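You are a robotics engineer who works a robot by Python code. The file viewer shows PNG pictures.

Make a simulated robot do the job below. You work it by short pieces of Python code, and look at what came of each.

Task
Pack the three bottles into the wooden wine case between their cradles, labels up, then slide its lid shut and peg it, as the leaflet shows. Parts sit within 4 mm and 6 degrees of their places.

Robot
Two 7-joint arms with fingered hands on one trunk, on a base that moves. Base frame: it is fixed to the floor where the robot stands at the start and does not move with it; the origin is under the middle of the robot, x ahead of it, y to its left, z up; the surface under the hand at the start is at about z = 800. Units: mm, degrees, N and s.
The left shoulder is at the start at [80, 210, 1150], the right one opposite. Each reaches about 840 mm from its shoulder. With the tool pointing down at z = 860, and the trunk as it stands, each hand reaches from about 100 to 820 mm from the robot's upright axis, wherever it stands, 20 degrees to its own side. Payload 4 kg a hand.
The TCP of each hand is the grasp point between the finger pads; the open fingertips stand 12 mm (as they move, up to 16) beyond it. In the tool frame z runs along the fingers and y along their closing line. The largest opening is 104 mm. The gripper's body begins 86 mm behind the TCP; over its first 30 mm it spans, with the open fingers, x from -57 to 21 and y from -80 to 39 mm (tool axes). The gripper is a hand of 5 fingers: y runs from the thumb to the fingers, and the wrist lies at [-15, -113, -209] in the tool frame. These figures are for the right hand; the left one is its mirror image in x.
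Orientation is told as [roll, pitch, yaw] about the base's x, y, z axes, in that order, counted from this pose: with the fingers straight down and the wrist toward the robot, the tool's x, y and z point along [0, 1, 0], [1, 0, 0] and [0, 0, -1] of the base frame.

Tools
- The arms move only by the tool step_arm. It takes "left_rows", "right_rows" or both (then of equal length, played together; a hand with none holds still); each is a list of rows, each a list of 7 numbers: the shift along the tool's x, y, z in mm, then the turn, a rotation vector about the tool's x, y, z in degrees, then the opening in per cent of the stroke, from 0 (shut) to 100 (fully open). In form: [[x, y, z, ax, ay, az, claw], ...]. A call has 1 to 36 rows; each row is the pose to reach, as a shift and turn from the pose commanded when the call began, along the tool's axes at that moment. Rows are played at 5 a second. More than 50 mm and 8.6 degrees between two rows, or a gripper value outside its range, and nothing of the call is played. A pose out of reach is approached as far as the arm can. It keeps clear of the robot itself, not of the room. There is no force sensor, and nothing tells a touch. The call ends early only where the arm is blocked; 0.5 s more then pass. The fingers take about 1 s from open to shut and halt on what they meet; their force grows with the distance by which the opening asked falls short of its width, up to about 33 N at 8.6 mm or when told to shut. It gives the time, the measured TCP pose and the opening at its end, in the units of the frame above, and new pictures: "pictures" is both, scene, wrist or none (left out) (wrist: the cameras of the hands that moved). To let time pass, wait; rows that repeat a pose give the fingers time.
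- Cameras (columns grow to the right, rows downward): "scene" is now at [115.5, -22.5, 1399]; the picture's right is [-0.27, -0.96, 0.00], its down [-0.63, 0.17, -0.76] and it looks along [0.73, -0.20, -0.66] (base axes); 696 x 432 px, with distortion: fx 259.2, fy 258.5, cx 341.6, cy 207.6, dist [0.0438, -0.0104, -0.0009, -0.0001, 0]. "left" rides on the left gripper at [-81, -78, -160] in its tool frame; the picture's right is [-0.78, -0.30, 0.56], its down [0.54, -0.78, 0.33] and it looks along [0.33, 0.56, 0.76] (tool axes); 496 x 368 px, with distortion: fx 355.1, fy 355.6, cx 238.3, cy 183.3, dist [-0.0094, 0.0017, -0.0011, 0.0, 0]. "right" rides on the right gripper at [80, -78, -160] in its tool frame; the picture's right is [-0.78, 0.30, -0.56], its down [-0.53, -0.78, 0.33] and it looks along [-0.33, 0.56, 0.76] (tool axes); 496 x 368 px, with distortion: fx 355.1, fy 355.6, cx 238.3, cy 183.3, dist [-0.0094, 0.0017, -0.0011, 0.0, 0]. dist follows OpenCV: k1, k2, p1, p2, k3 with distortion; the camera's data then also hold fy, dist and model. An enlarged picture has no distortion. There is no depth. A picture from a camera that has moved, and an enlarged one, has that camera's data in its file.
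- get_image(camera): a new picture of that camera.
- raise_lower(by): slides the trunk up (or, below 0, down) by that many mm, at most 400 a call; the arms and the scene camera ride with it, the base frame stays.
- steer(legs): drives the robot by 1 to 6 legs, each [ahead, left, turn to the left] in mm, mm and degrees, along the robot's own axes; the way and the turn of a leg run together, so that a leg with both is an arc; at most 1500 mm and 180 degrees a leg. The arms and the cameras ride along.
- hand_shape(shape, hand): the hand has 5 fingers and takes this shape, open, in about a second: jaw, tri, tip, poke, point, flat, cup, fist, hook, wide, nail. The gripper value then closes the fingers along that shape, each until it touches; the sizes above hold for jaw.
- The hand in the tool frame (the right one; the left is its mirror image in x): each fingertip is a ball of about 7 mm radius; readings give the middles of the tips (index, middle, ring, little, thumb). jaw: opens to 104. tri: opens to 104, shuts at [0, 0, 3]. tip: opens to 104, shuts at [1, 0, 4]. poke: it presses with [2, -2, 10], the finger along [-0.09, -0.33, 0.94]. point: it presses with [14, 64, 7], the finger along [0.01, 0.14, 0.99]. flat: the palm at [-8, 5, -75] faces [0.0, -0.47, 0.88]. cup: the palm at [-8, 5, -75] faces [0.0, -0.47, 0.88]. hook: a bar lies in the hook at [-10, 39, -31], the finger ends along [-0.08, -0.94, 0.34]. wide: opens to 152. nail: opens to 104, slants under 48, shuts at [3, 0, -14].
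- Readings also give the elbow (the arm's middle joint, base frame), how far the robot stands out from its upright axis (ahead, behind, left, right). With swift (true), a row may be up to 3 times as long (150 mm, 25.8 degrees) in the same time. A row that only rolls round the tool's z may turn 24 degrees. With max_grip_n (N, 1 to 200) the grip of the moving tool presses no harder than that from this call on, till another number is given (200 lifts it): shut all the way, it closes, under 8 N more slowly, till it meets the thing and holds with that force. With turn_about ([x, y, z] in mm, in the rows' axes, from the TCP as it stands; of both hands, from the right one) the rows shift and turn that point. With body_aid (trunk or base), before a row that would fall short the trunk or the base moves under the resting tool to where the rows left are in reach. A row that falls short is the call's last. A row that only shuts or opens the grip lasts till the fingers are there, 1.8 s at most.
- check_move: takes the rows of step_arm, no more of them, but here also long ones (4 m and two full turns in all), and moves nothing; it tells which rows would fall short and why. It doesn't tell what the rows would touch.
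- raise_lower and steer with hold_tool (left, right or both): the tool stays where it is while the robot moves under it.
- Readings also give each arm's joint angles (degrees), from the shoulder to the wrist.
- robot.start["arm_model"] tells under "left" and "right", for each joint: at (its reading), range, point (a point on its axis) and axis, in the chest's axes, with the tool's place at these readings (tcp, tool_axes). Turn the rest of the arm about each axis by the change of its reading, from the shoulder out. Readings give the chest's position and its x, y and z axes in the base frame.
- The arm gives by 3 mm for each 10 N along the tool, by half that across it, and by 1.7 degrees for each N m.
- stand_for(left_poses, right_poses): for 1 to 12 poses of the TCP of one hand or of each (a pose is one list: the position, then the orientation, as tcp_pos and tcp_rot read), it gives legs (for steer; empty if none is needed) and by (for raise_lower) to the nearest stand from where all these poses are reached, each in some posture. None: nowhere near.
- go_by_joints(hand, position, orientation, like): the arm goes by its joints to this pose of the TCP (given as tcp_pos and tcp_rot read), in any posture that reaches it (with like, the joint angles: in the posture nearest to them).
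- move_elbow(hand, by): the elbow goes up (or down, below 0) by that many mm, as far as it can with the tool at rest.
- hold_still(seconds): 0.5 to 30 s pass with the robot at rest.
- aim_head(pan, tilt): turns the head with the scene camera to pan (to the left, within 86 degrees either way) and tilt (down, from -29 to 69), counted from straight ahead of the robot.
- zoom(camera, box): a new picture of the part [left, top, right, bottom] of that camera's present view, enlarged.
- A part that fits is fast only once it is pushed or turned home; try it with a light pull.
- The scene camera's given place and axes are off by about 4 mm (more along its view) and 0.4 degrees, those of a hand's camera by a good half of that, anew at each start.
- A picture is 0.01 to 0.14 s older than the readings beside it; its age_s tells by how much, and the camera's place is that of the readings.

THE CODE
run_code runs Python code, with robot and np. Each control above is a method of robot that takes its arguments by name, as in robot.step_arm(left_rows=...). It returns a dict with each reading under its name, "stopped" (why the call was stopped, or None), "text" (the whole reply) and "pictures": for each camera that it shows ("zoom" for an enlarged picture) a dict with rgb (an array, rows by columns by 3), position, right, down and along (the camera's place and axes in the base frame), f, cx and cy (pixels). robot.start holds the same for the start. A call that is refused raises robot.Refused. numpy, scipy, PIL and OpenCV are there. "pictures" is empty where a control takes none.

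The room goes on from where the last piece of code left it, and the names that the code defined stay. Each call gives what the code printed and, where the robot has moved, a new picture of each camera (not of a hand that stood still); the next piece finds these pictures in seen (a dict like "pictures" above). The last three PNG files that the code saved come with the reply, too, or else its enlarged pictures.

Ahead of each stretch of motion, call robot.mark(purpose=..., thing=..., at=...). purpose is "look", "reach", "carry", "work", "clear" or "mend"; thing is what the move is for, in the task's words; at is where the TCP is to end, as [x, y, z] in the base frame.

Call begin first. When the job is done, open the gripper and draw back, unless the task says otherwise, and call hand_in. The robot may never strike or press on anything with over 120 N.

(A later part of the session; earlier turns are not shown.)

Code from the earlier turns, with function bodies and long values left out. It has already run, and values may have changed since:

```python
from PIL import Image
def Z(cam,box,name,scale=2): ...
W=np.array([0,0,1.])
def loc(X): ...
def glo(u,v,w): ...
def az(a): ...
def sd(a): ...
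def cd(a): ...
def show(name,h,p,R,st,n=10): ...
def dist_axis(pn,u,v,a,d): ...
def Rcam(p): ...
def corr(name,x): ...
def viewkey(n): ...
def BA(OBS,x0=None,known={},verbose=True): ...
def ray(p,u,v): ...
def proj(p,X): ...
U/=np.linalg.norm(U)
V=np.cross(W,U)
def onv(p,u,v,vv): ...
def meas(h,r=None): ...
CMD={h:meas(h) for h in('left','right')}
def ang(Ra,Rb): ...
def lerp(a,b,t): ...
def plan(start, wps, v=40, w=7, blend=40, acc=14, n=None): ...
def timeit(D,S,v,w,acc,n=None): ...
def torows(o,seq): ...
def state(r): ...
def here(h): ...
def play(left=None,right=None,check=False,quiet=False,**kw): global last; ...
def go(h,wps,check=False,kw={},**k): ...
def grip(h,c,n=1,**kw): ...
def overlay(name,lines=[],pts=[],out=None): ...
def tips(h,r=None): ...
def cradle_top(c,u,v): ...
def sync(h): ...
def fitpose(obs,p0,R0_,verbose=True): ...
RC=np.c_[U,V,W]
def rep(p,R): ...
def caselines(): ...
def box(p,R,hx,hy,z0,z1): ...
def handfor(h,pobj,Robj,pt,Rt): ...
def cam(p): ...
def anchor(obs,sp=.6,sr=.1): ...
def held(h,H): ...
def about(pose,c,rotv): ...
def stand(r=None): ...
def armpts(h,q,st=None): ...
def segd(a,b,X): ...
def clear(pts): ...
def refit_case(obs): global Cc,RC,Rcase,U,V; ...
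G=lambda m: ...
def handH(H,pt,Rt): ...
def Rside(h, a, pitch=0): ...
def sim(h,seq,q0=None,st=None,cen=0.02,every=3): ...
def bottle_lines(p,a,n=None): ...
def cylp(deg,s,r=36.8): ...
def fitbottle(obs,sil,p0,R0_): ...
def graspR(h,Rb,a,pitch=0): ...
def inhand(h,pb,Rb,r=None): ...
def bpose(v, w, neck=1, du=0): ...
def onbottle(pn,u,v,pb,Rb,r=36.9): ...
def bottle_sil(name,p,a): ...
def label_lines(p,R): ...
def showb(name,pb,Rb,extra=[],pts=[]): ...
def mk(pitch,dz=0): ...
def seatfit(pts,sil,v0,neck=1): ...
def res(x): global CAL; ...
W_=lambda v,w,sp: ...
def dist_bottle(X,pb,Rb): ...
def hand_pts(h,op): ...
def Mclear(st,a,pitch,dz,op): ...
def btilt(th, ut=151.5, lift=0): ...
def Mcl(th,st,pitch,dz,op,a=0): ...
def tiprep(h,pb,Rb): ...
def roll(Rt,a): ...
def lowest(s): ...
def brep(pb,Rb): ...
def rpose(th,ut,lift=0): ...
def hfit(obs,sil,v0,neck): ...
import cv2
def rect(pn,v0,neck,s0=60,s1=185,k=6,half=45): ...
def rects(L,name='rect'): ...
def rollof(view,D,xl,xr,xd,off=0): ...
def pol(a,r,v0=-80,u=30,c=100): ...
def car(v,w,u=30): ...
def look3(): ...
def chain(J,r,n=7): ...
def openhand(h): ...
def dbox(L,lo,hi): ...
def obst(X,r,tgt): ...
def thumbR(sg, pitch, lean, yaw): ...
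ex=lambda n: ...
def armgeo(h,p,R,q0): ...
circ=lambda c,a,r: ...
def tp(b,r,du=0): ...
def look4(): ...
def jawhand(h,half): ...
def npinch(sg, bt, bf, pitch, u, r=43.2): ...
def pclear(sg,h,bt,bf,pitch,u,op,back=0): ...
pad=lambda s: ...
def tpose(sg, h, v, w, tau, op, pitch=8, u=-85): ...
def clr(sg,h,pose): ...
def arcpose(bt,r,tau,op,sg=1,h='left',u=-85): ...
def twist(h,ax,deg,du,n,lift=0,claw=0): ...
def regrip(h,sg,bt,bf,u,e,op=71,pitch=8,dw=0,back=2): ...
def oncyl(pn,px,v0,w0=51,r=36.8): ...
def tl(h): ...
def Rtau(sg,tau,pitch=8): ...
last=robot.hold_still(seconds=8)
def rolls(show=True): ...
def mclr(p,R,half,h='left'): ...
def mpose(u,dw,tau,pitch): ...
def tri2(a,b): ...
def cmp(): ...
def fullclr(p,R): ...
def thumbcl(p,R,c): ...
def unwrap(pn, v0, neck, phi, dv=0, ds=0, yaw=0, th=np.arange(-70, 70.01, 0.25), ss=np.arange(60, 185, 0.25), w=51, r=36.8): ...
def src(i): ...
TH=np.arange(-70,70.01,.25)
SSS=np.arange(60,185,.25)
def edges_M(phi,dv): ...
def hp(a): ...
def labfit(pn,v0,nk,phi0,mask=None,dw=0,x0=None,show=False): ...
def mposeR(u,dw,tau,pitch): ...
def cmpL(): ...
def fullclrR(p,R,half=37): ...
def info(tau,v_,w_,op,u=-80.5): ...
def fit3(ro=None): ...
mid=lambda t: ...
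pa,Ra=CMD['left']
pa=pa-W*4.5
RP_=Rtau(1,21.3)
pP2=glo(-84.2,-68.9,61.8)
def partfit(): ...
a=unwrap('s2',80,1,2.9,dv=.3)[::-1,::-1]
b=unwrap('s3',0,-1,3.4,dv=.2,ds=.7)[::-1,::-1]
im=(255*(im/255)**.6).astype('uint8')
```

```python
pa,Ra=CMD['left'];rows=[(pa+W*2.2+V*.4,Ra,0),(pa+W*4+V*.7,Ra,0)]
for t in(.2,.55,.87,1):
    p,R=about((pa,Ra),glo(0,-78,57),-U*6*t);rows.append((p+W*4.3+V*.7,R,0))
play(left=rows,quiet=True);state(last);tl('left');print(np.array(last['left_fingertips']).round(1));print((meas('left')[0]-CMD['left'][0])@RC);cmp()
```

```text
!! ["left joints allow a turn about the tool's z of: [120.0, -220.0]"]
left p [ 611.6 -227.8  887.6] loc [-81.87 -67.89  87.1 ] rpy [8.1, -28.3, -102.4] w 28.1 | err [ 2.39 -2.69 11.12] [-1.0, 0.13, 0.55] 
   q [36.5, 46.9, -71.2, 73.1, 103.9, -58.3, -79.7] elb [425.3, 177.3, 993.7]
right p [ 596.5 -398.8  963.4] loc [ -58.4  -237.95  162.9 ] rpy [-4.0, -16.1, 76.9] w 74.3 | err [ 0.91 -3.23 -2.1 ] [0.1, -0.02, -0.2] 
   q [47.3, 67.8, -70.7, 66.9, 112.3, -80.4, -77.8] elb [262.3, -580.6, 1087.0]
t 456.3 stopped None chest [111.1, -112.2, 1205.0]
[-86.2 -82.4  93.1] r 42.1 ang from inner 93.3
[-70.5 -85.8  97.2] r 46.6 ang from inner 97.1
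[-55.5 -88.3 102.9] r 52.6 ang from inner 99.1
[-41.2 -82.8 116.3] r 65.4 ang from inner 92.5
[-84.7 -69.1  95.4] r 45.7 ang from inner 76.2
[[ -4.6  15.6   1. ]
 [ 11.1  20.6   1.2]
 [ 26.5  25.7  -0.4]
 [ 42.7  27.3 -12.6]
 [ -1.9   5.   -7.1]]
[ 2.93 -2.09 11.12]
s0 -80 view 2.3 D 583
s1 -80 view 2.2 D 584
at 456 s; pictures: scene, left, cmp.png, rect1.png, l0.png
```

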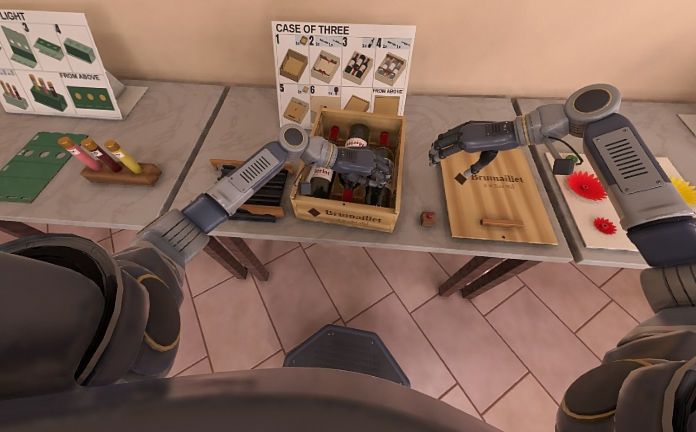

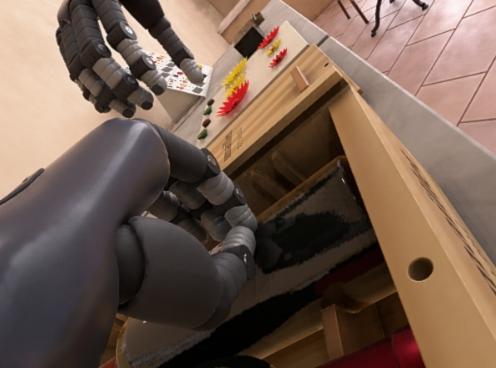

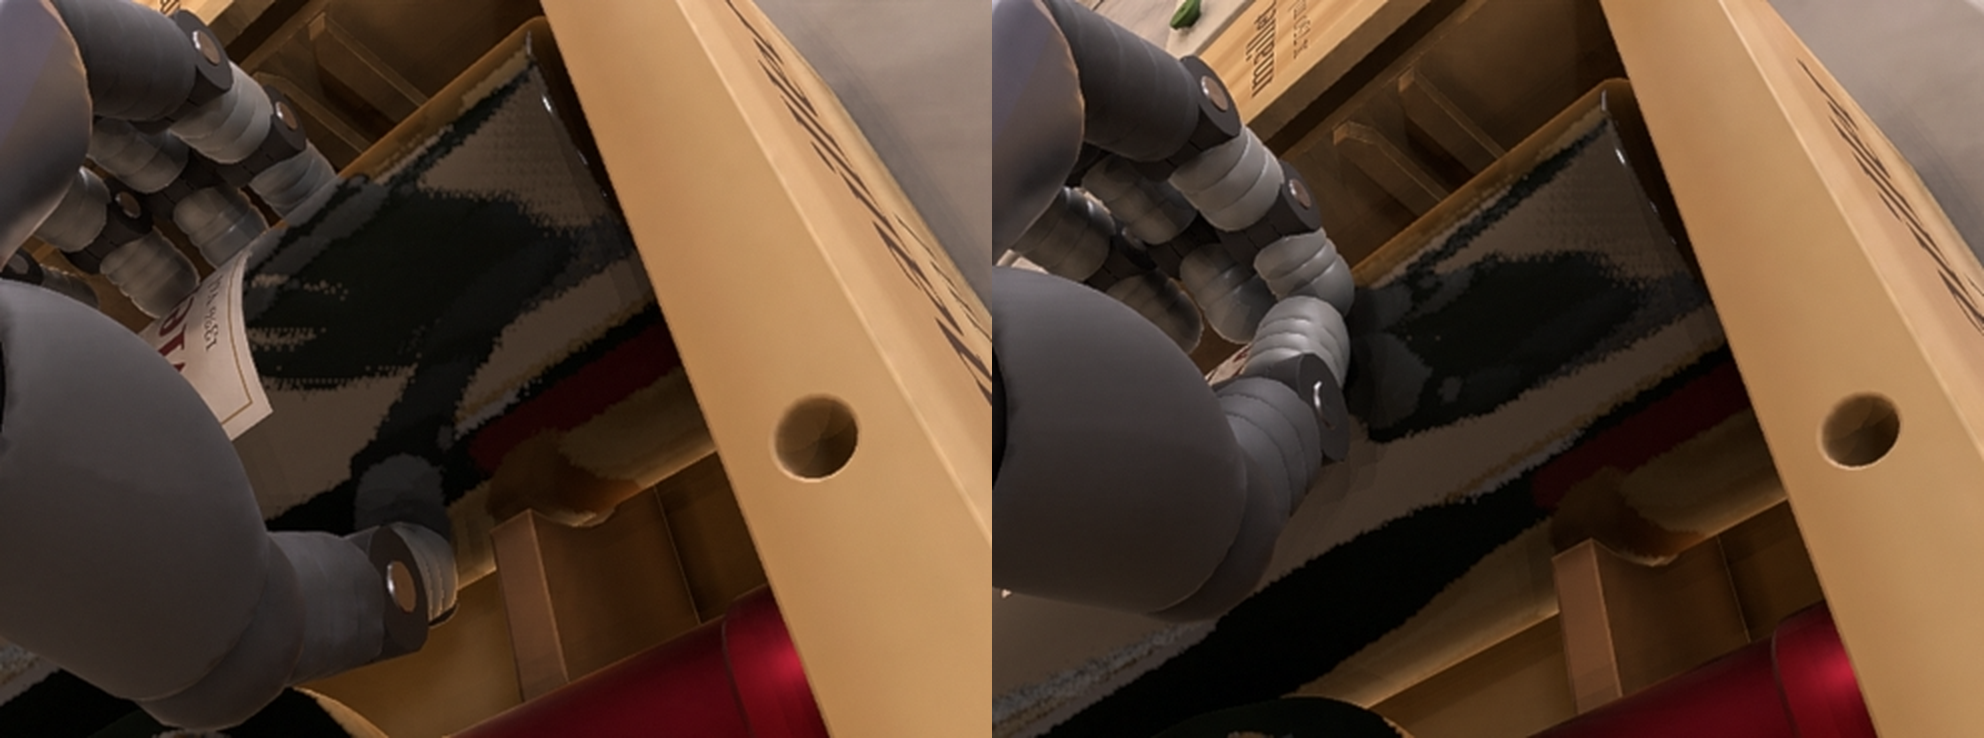

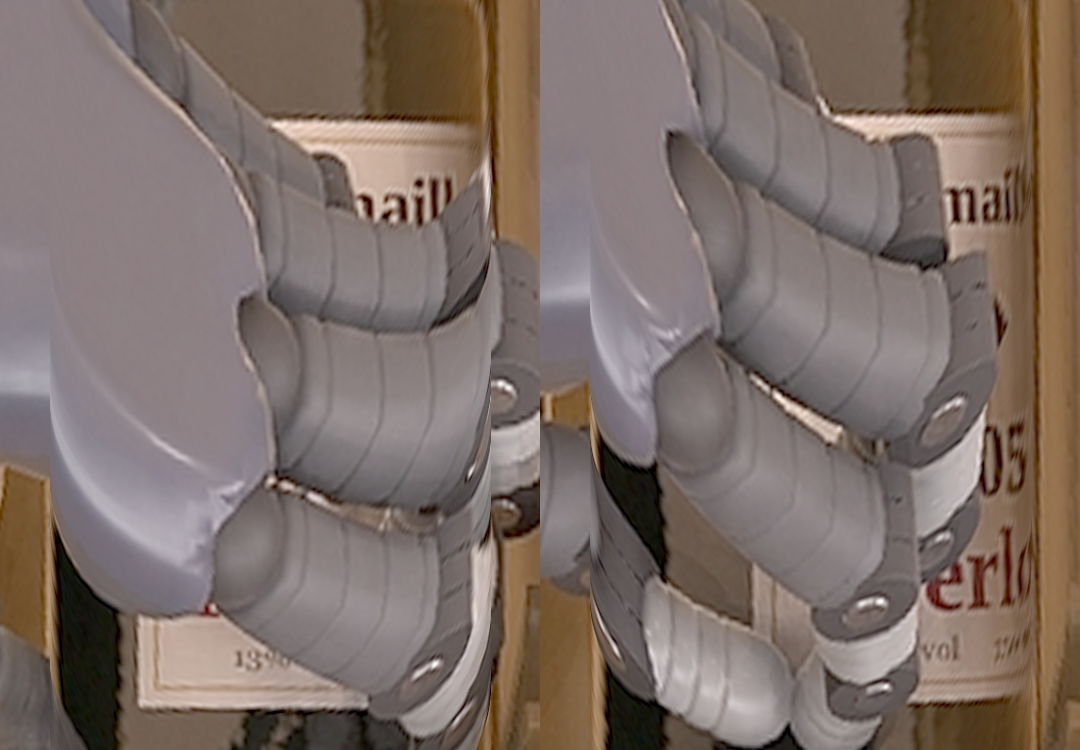

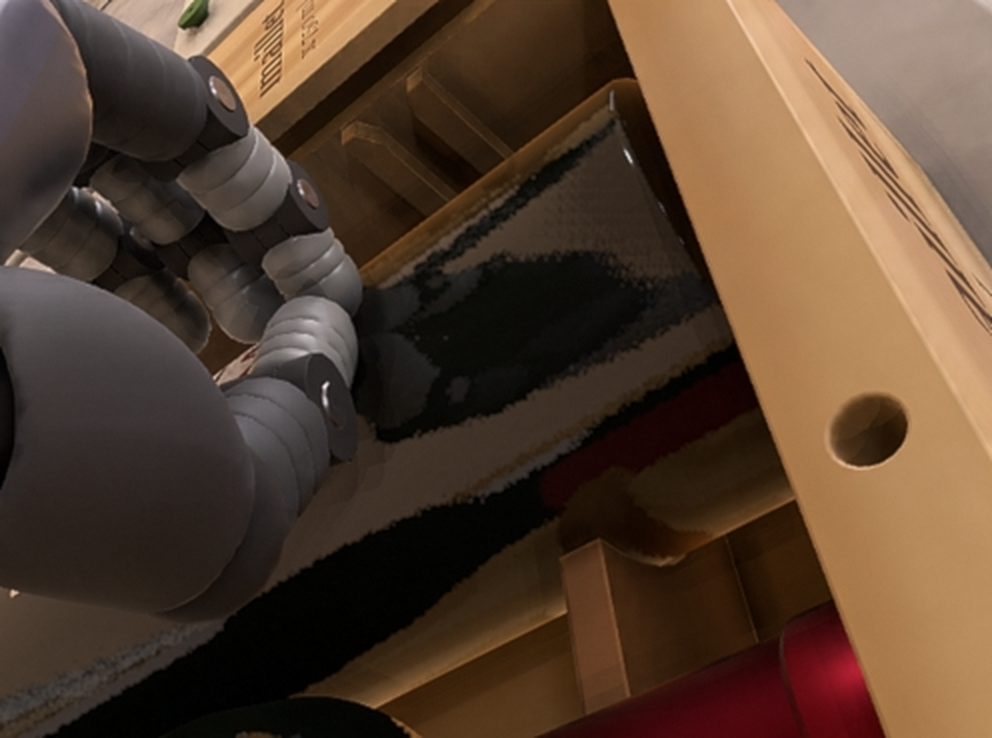

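```python
robot.mark(purpose='mend',thing='right bottle (roll its label back up)',at=list(map(float,CMD['left'][0]+V*10)))
pa,Ra=CMD['left'];rows=[(pa+V*d-W*(d*d/90),Ra,0) for d in(2.5,5.5,8.5,11,12)]
play(left=rows,quiet=True);state(last);tl('left');print(np.array(last['left_fingertips']).round(1));print((meas('left')[0]-CMD['left'][0])@RC);cmp()
```

```text
!! ["left joints allow a turn about the tool's z of: [120.0, -220.0]"]
left p [ 613.9 -214.5  885.4] loc [-82.59 -54.41  84.9 ] rpy [8.2, -28.2, -103.0] w 26.8 | err [ 2.01 -1.09 10.52] [-0.92, 0.03, -0.0] 
   q [38.0, 46.6, -70.9, 73.0, 104.2, -60.2, -81.1] elb [419.0, 182.9, 993.5]
right p [ 596.6 -395.6  962.8] loc [ -59.01 -234.8   162.3 ] rpy [-4.0, -16.0, 77.0] w 74.3 | err [ 1.01 -0.03 -2.7 ] [0.0, 0.0, -0.1] 
   q [47.3, 67.9, -70.7, 66.9, 112.4, -80.4, -77.7] elb [264.7, -579.8, 1085.7]
t 457.8 stopped None chest [111.7, -111.9, 1204.7]
[-88.1 -77.5  92.4] r 41.5 ang from inner 86.6
[-71.1 -74.   94.1] r 43.5 ang from inner 82.1
[-55.2 -72.6  99. ] r 48.5 ang from inner 81.2
[-43.2 -64.7 110.8] r 61.7 ang from inner 75.6
[-83.7 -52.3  87.3] r 45.6 ang from inner 52.7
[[ -6.   23.9   3.5]
 [ 11.2  21.6   2.8]
 [ 27.7  22.6   0.1]
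 [ 41.6  21.2 -12.2]
 [ -0.7  -0.7  -3.2]]
[ 2.21 -0.61 10.52]
s0 -80 view 2.2 D 584
s1 -80 view 2.3 D 584
at 458 s; pictures: scene, left, cmp.png, rect1.png, l0.png
```

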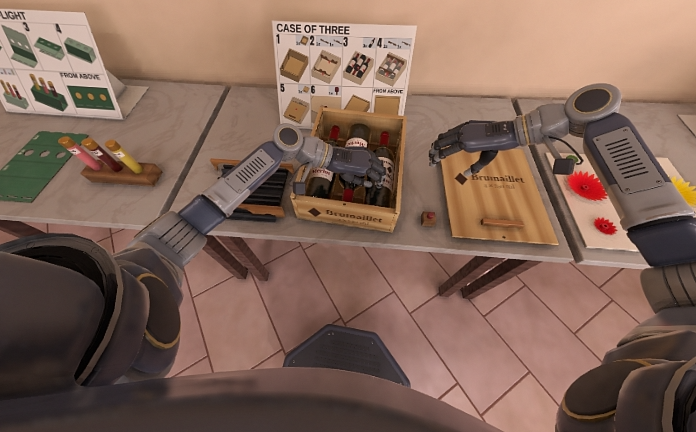

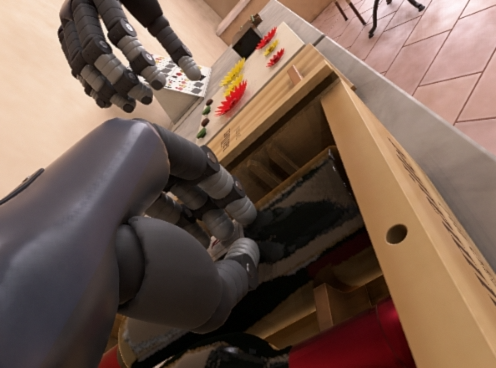

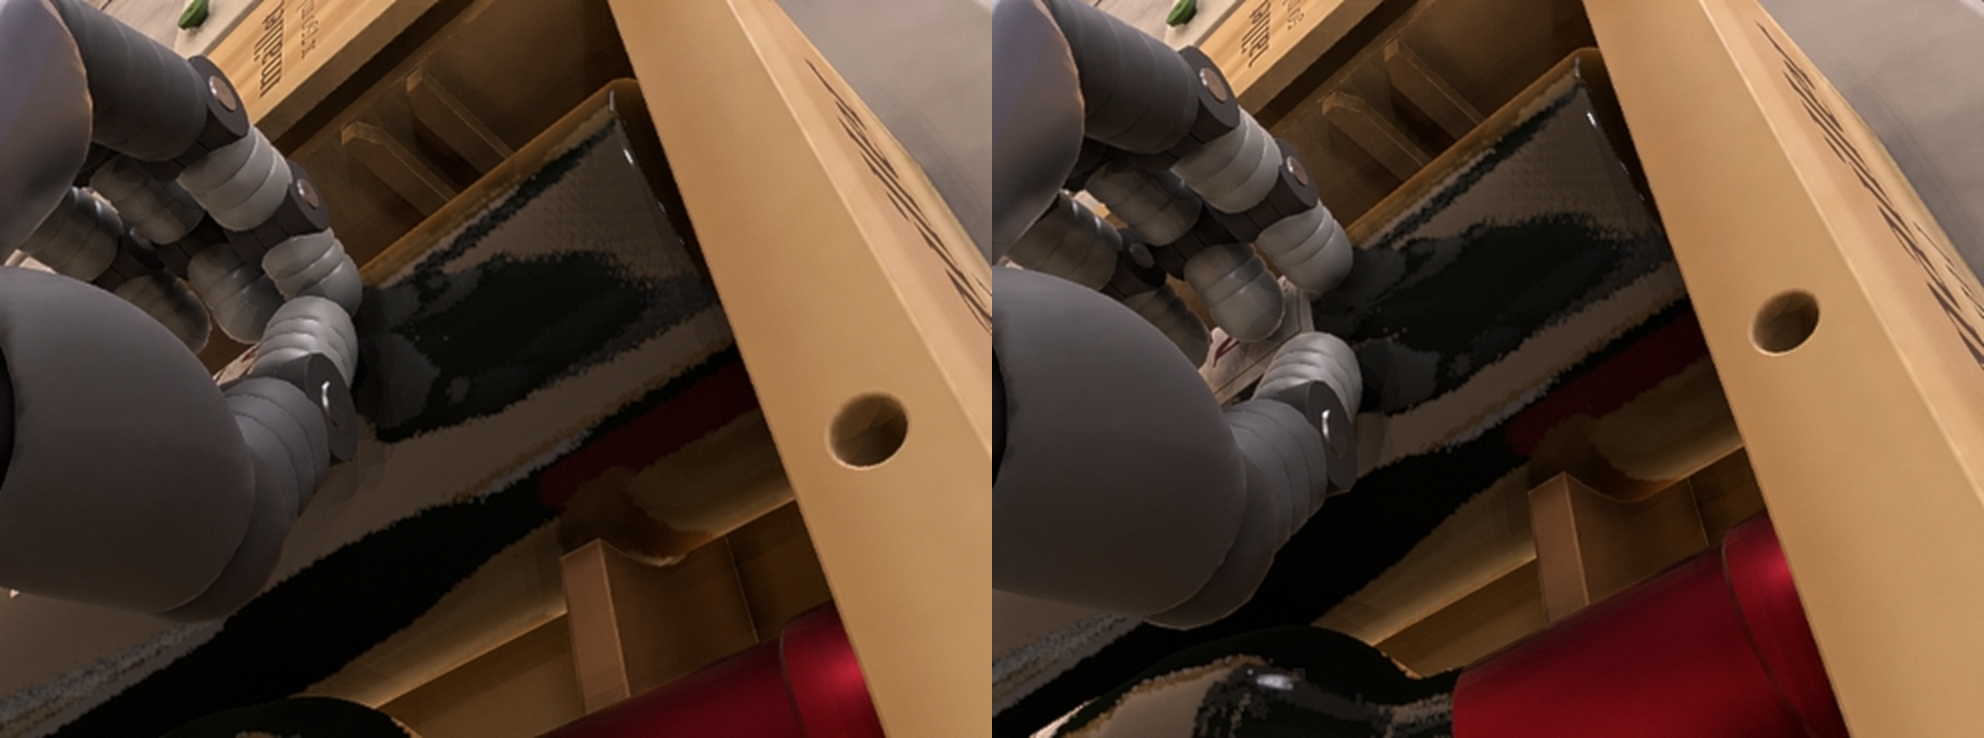

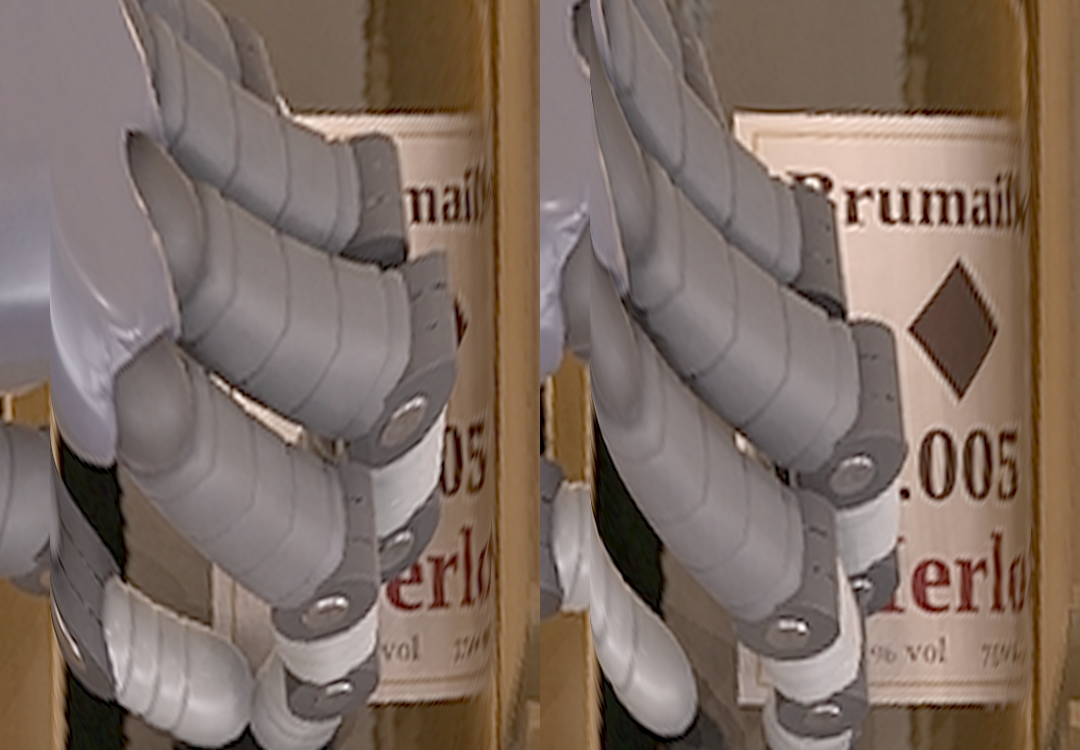

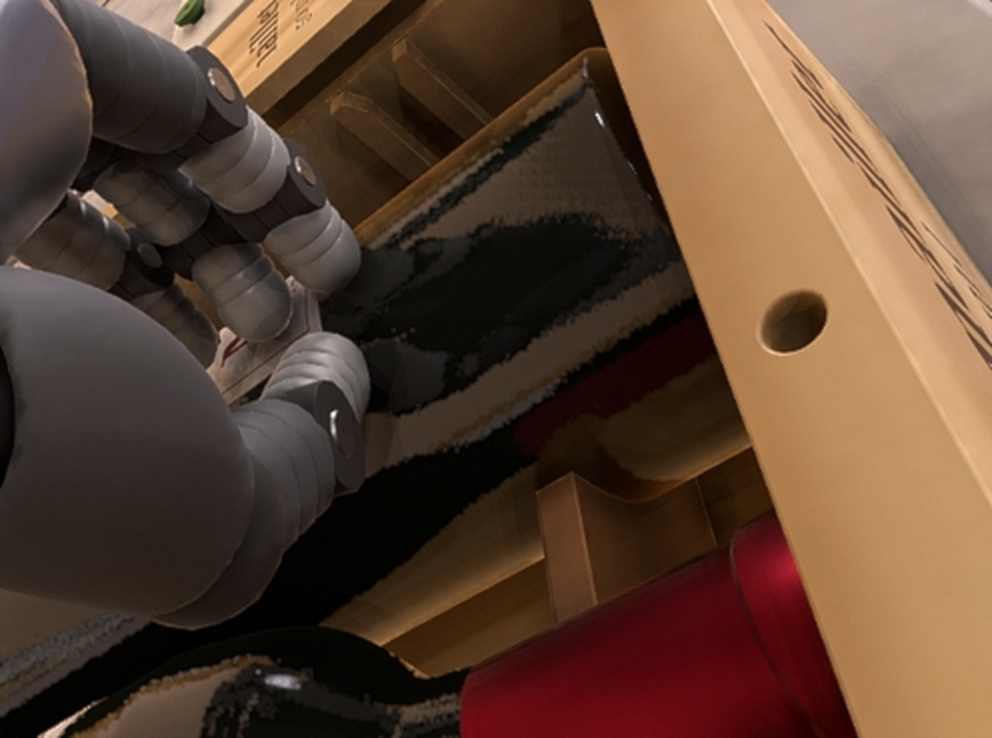

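```python
pa,Ra=CMD['left'];rows=[(pa+V*d-W*(d*.06+d*d/130),Ra,0) for d in(2.5,5.5,8.5,11,12)]
play(left=rows,quiet=True);state(last);tl('left');print(np.array(last['left_fingertips']).round(1));print((meas('left')[0]-CMD['left'][0])@RC);cmp()
```

```text
!! ["left joints allow a turn about the tool's z of: [120.0, -220.0]"]
left p [ 615.  -204.9  882.8] loc [-83.66 -44.81  82.3 ] rpy [8.3, -29.0, -103.0] w 32.4 | err [ 0.43 -3.19  9.75] [-1.72, 0.12, 0.05] 
   q [39.4, 45.7, -70.4, 72.6, 104.8, -61.7, -83.0] elb [413.6, 188.6, 991.6]
right p [ 596.7 -396.7  962.4] loc [ -58.67 -235.85  161.9 ] rpy [-4.0, -16.1, 76.9] w 74.3 | err [ 1.11 -1.13 -3.1 ] [0.1, -0.02, -0.2] 
   q [47.3, 67.9, -70.7, 66.9, 112.4, -80.5, -77.7] elb [264.7, -579.8, 1085.7]
t 459.1 stopped None chest [110.5, -112.1, 1205.5]
[-88.2 -72.9  92.7] r 42.3 ang from inner 80.3
[-71.2 -71.9  93.7] r 43.5 ang from inner 79.2
[-56.7 -59.6  95.3] r 48.8 ang from inner 65.3
[-44.3 -54.7 108.4] r 62.7 ang from inner 66.2
[-84.5 -34.   75.4] r 52.1 ang from inner 28.0
[[ -5.1  29.6   3.8]
 [ 11.9  29.2   4.9]
 [ 27.3  19.2  -0.3]
 [ 41.6  21.2 -12.2]
 [ -1.  -12.8   0.6]]
[ 1.14 -3.01  9.75]
s0 -80 view 2.3 D 584
s1 -80 view 2.2 D 584
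at 460 s; pictures: scene, left, cmp.png, rect1.png, l0.png
```

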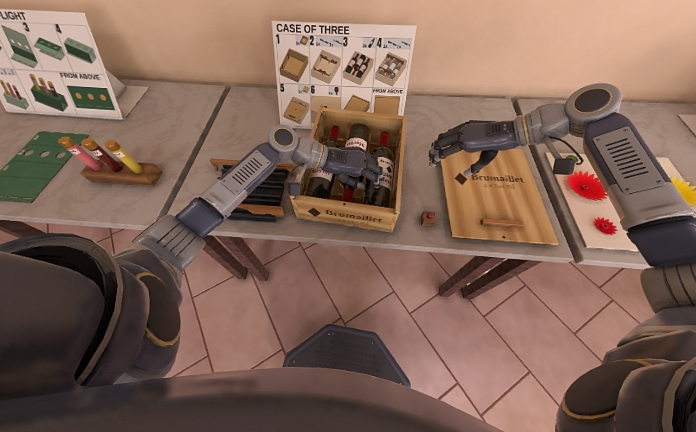

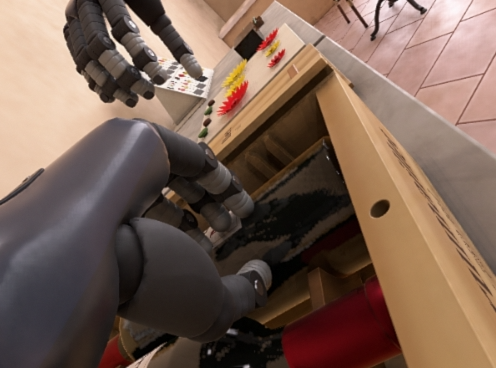

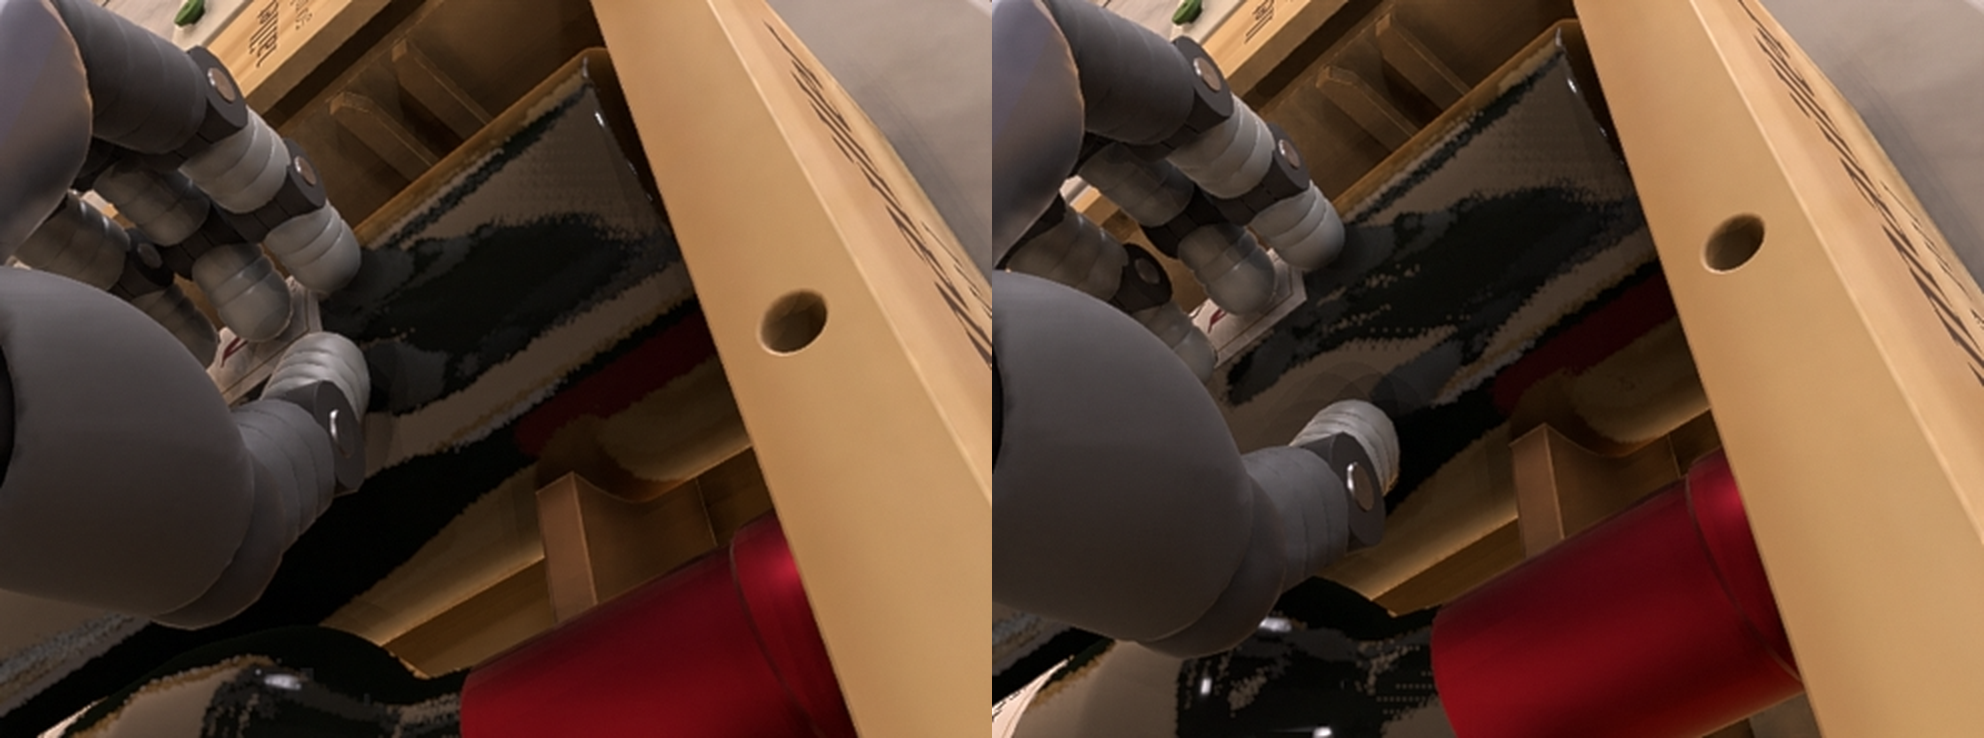

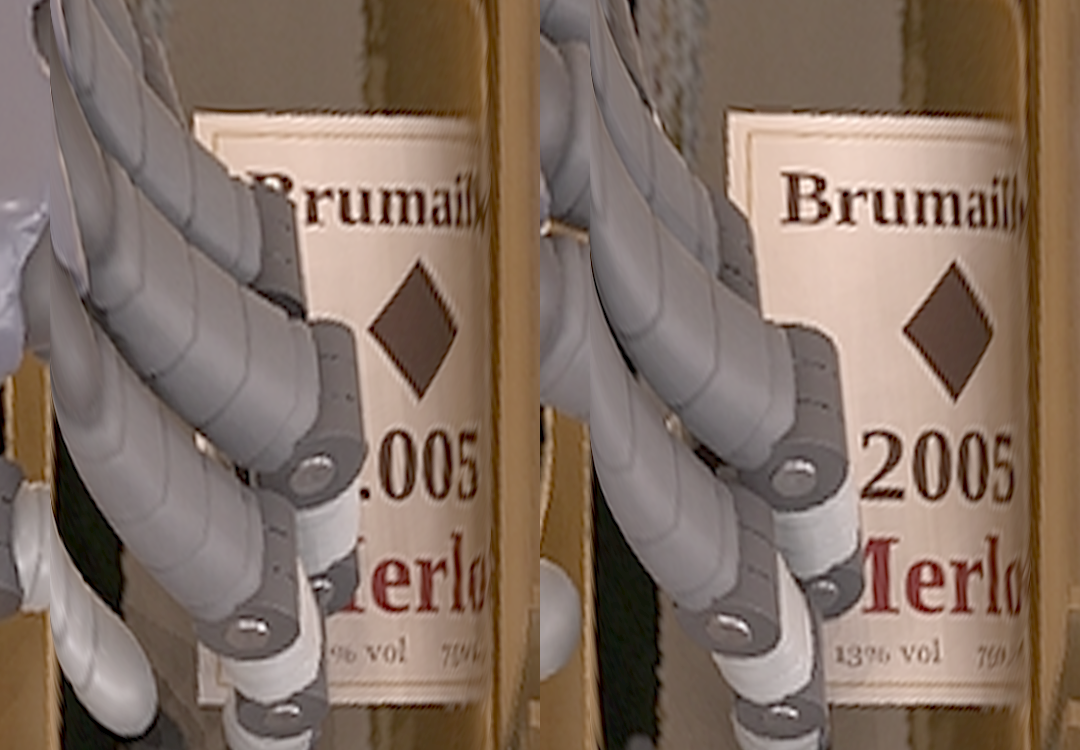

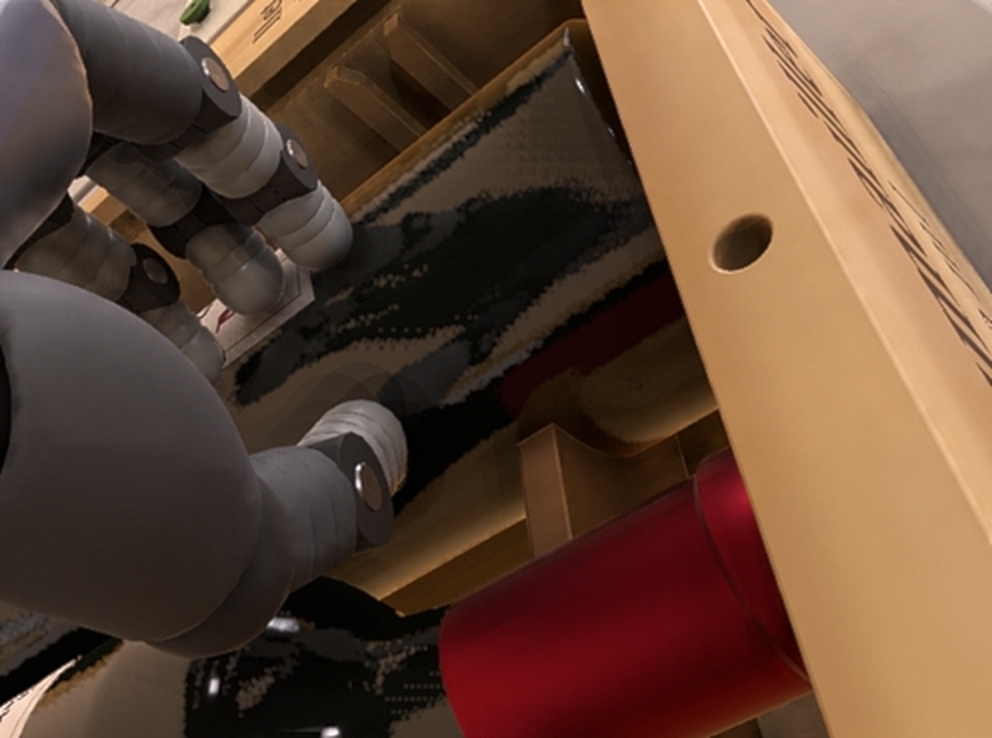

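```python
pa,Ra=CMD['left'];rows=[(pa+V*a+W*b,Ra,0) for a,b in((1.5,1.5),(3.5,2.5),(6,3),(8.5,3),(10,2.8))]
play(left=rows,quiet=True);state(last);tl('left');print(np.array(last['left_fingertips']).round(1));print((meas('left')[0]-CMD['left'][0])@RC);cmp()
```

```text
!! ["left joints allow a turn about the tool's z of: [120.0, -220.0]"]
left p [ 618.6 -192.6  875. ] loc [-82.9  -32.02  74.5 ] rpy [7.9, -27.3, -102.9] w 11.0 | err [ 1.8  -0.63 -0.85] [0.02, 0.09, -0.04] 
   q [40.6, 45.9, -70.8, 72.5, 103.6, -63.0, -82.9] elb [413.4, 192.7, 988.5]
right p [ 597.9 -396.4  963.5] loc [ -57.57 -235.29  163.  ] rpy [-4.0, -16.0, 77.0] w 74.3 | err [ 2.31 -0.83 -2.  ] [0.0, 0.0, -0.1] 
   q [47.4, 67.9, -70.7, 67.2, 112.4, -80.4, -77.6] elb [263.7, -581.6, 1085.0]
t 464.6 stopped None chest [112.8, -112.4, 1203.5]
[-88.4 -44.1  75.9] r 43.7 ang from inner 34.8
[-71.4 -46.2  79.2] r 44.0 ang from inner 39.9
[-55.5 -40.   82.8] r 51.1 ang from inner 38.5
[-43.2 -35.   95.5] r 63.3 ang from inner 44.7
[-82.  -24.9  67. ] r 57.4 ang from inner 16.2
[[ -6.   11.4   3.5]
 [ 11.1  14.8   3.9]
 [ 27.7  10.9   0.1]
 [ 41.7  12.3 -11.7]
 [  0.4  -9.8   3.5]]
[ 1.9  -0.22 -0.85]
s0 -80 view 2.2 D 584
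s1 -80 view 2.3 D 583
at 465 s; pictures: scene, left, cmp.png, rect1.png, l0.png
```

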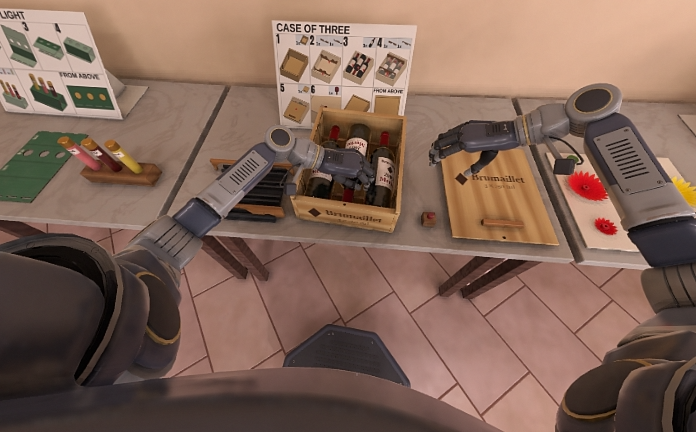

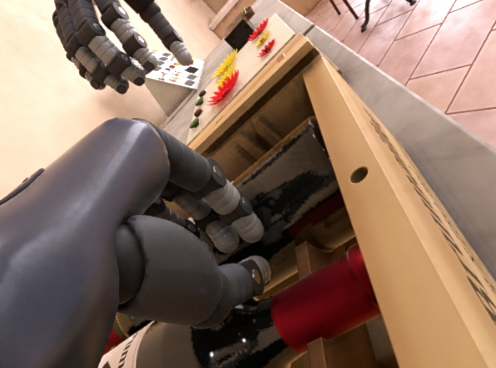

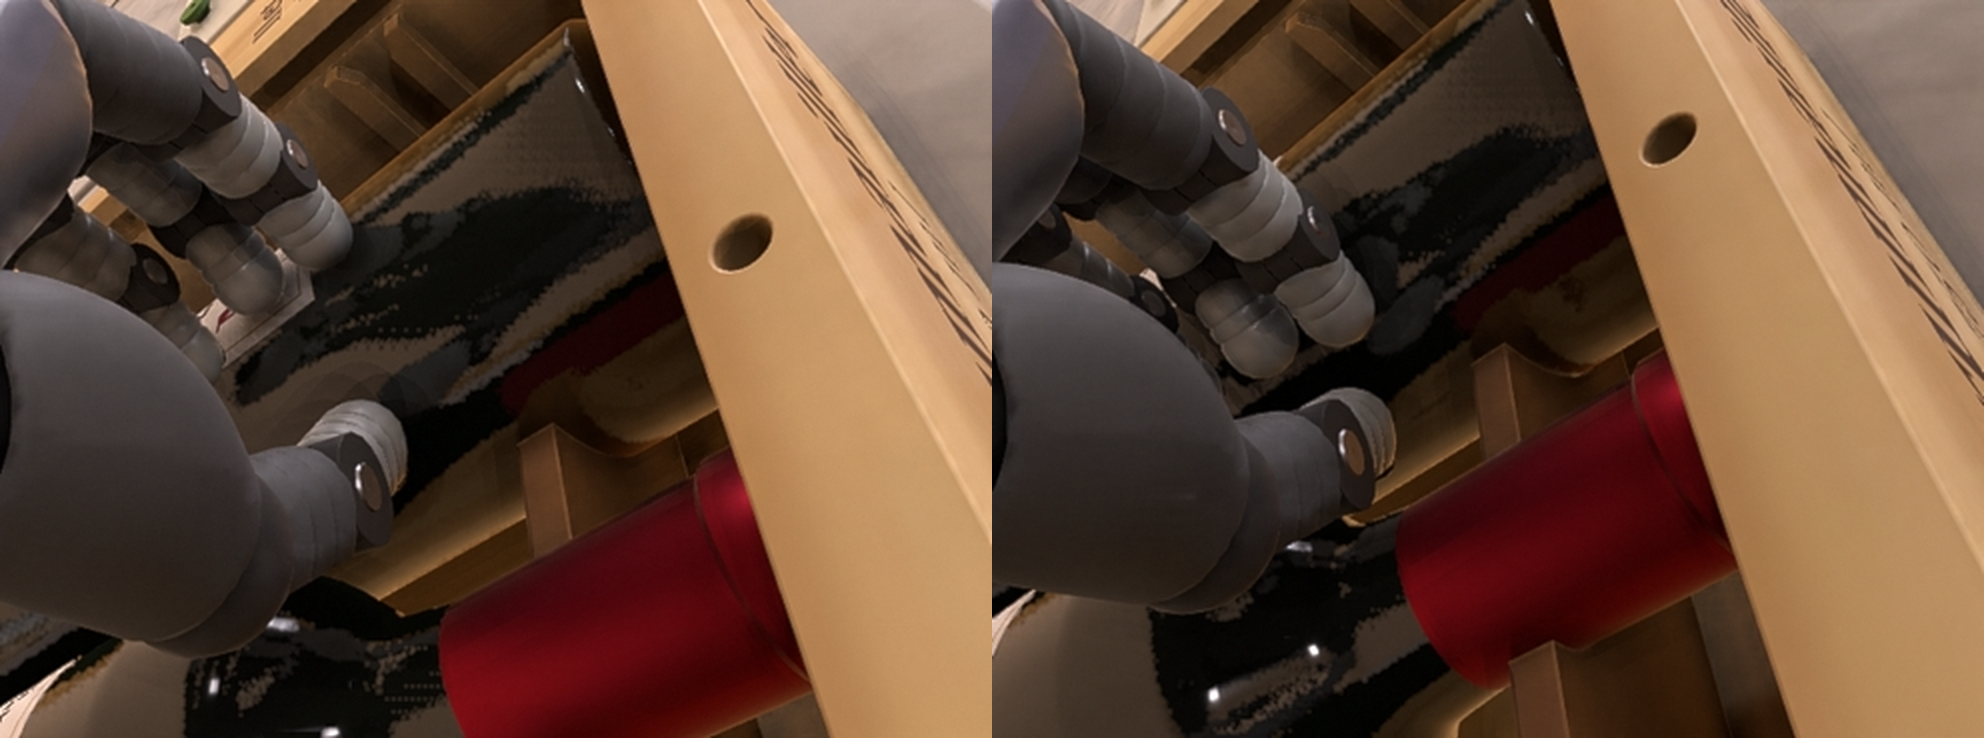

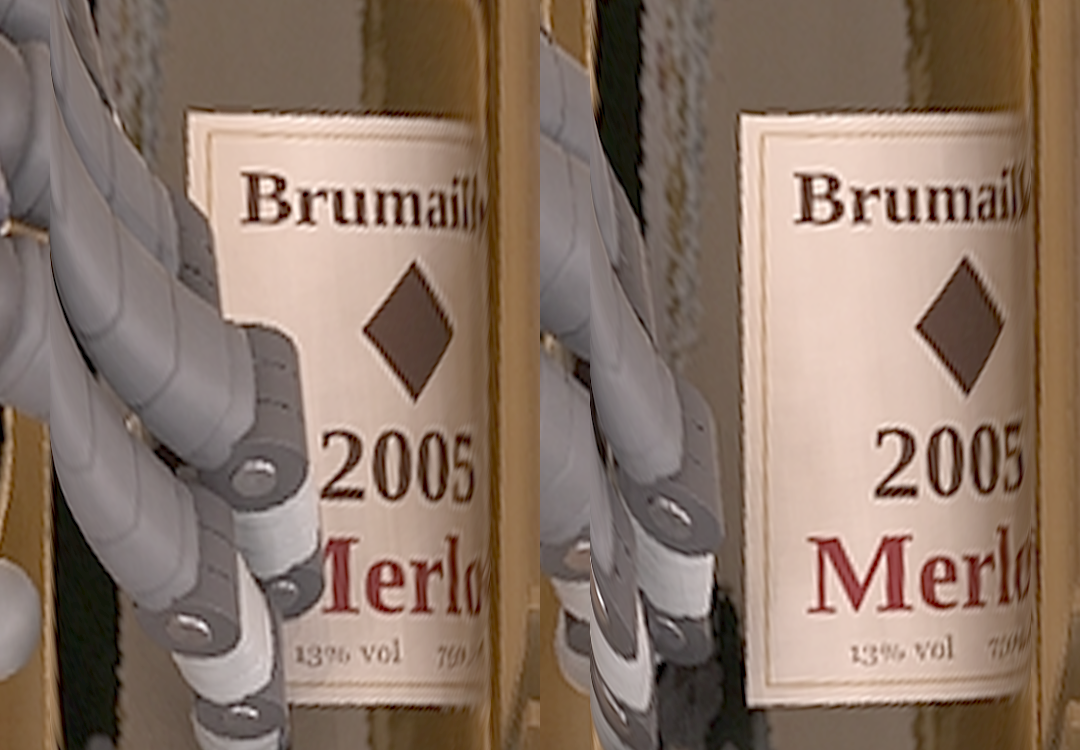

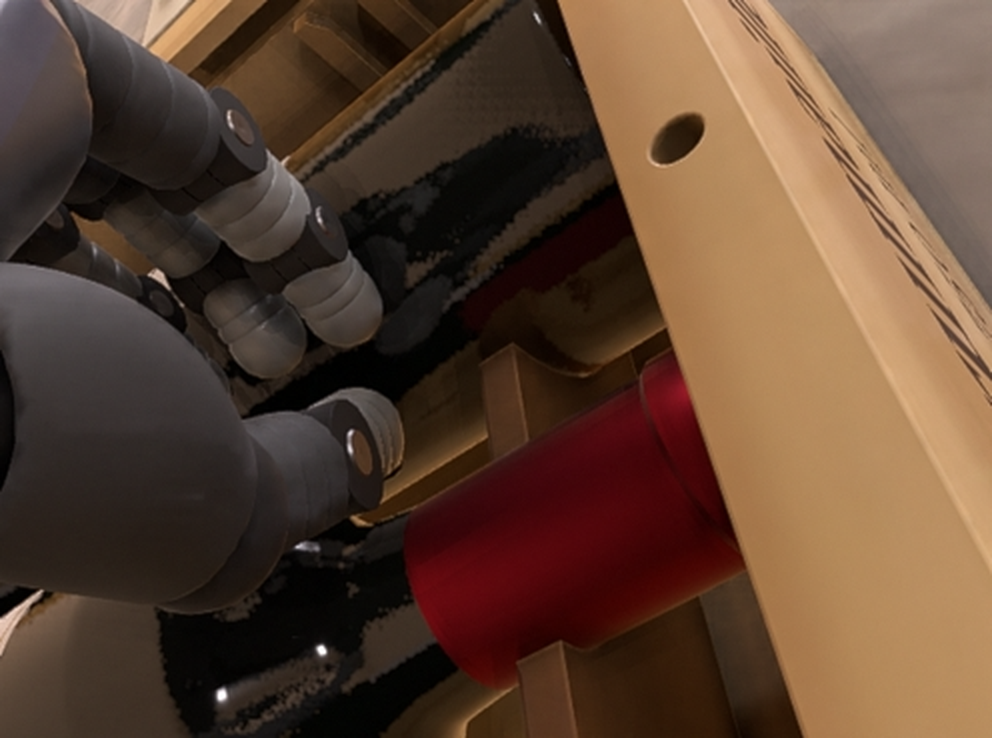

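```python
RP_=Rtau(1,25.3);pP2=glo(-80.9,-73.2,58.4)
S=plan(here('left'),[(glo(-84,-34,96),RP_,25,14),(glo(-86,-52,106),RP_,62,14),(pP2-RP_[:,2]*26+W*2+V*1,RP_,69,13),(pP2-RP_[:,2]*12+W*1+V*.5,RP_,69,11),(pP2,RP_,69,9)],v=20,blend=10,acc=8)
for p,R,c in S:
    X,r,idx=jawhand('left',c*.52+7);X=X@R.T+p;o=obst(X,r,None);print(np.round(loc(p)),round(c),{k:round(float(v),1) for k,v in o.items()})
```

```text
[-85. -33.  82.] 8 {'R': 3.5, 'M': 7.8, 'L': 33.7, 'crad': 19.6, 'front': 50.7, 'side': 44.2, 'floor': 59.1}
[-84. -36.  95.] 27 {'R': 10.0, 'M': 11.3, 'L': 44.9, 'crad': 27.3, 'front': 56.1, 'side': 52.8, 'floor': 68.0}
[-85. -47. 103.] 52 {'R': 18.4, 'M': 13.4, 'L': 54.3, 'crad': 29.0, 'front': 57.0, 'side': 35.4, 'floor': 70.4}
[-85. -57.  95.] 65 {'R': 15.8, 'M': 7.9, 'L': 54.6, 'crad': 19.6, 'front': 54.9, 'side': 20.0, 'floor': 59.7}
[-84. -61.  83.] 69 {'R': 7.6, 'M': 3.3, 'L': 52.9, 'crad': 11.5, 'front': 51.2, 'side': 13.3, 'floor': 47.4}
[-83. -66.  73.] 69 {'R': 1.5, 'M': 1.9, 'L': 52.7, 'crad': 9.2, 'front': 48.6, 'side': 7.8, 'floor': 37.3}
[-82. -70.  64.] 69 {'R': -2.2, 'M': 1.3, 'L': 48.1, 'crad': 8.3, 'front': 46.2, 'side': 3.6, 'floor': 28.5}
[-81. -73.  58.] 69 {'R': -3.8, 'M': 1.3, 'L': 43.5, 'crad': 7.7, 'front': 40.1, 'side': 0.7, 'floor': 22.5}
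at 465 s; pictures: none, as the robot has not moved
```

```python
robot.mark(purpose='mend',thing='right bottle (turn its label back up)',at=list(map(float,pP2)))
pP2=glo(-80.9,-73.7,58.4)
def rep_(): 
    p,R=meas('left');print('t',last['time'],'tcp',loc(p).round(1),'tau',round(np.degrees(np.arcsin(R[2,1])),1),'err',((p-CMD['left'][0])@RC).round(1),'tips y',np.array(last['left_fingertips'])[[0,1,2,4],1],'w',last['left_width'])
def Rroll():
    Z('scene',[358,140,403,200],'s4');im,va,D=rect('s4',-80,1);return (255*(im/255.)**.6).astype('uint8')
IMS=[]
def snap(n=3):
    IMS.append(Rroll());Image.fromarray(np.hstack(IMS[-n:])).save('rect1.png')
    Z('left',[180,130,420,368],'l1');Image.fromarray(np.hstack([np.array(Image.open('l0.png')),np.array(Image.open('l1.png'))])).save('cmp.png');Image.open('l1.png').save('l0.png')
    Image.fromarray(np.hstack(IMS[-n:])).save('rect1.png')
import io,contextlib
def qplay(**k):
    with contextlib.redirect_stdout(io.StringIO()) as f: r=play(quiet=True,**k)
    t=[l for l in f.getvalue().split('\n') if l and 'allow a turn' not in l]
    if t: print(t)
    if r['stopped']: print('STOPPED',r['stopped'])
    return r
qplay(left=S[:-1]+[(pP2,RP_,69)]*2+[(pP2,RP_,0)]*4);rep_();snap()
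LIFT=[(1.5,0),(3,1),(4.2,3),(4.8,5.5)]
qplay(left=[(pP2+V*a+W*b,RP_,0) for a,b in LIFT]);rep_();snap()
```

```text
t 468.2 tcp [-80.  -72.   60.1] tau 25.9 err [0.9 1.7 1.7] tips y [ 42.3  41.7  39.8 -35.1] w 54.8
t 469.2 tcp [-80.6 -72.2  61.6] tau 25.5 err [ 0.3 -3.3 -2.3] tips y [ 42.3  41.7  40.  -35.1] w 54.0
at 469 s; pictures: scene, left, cmp.png, l0.png, rect1.png
```

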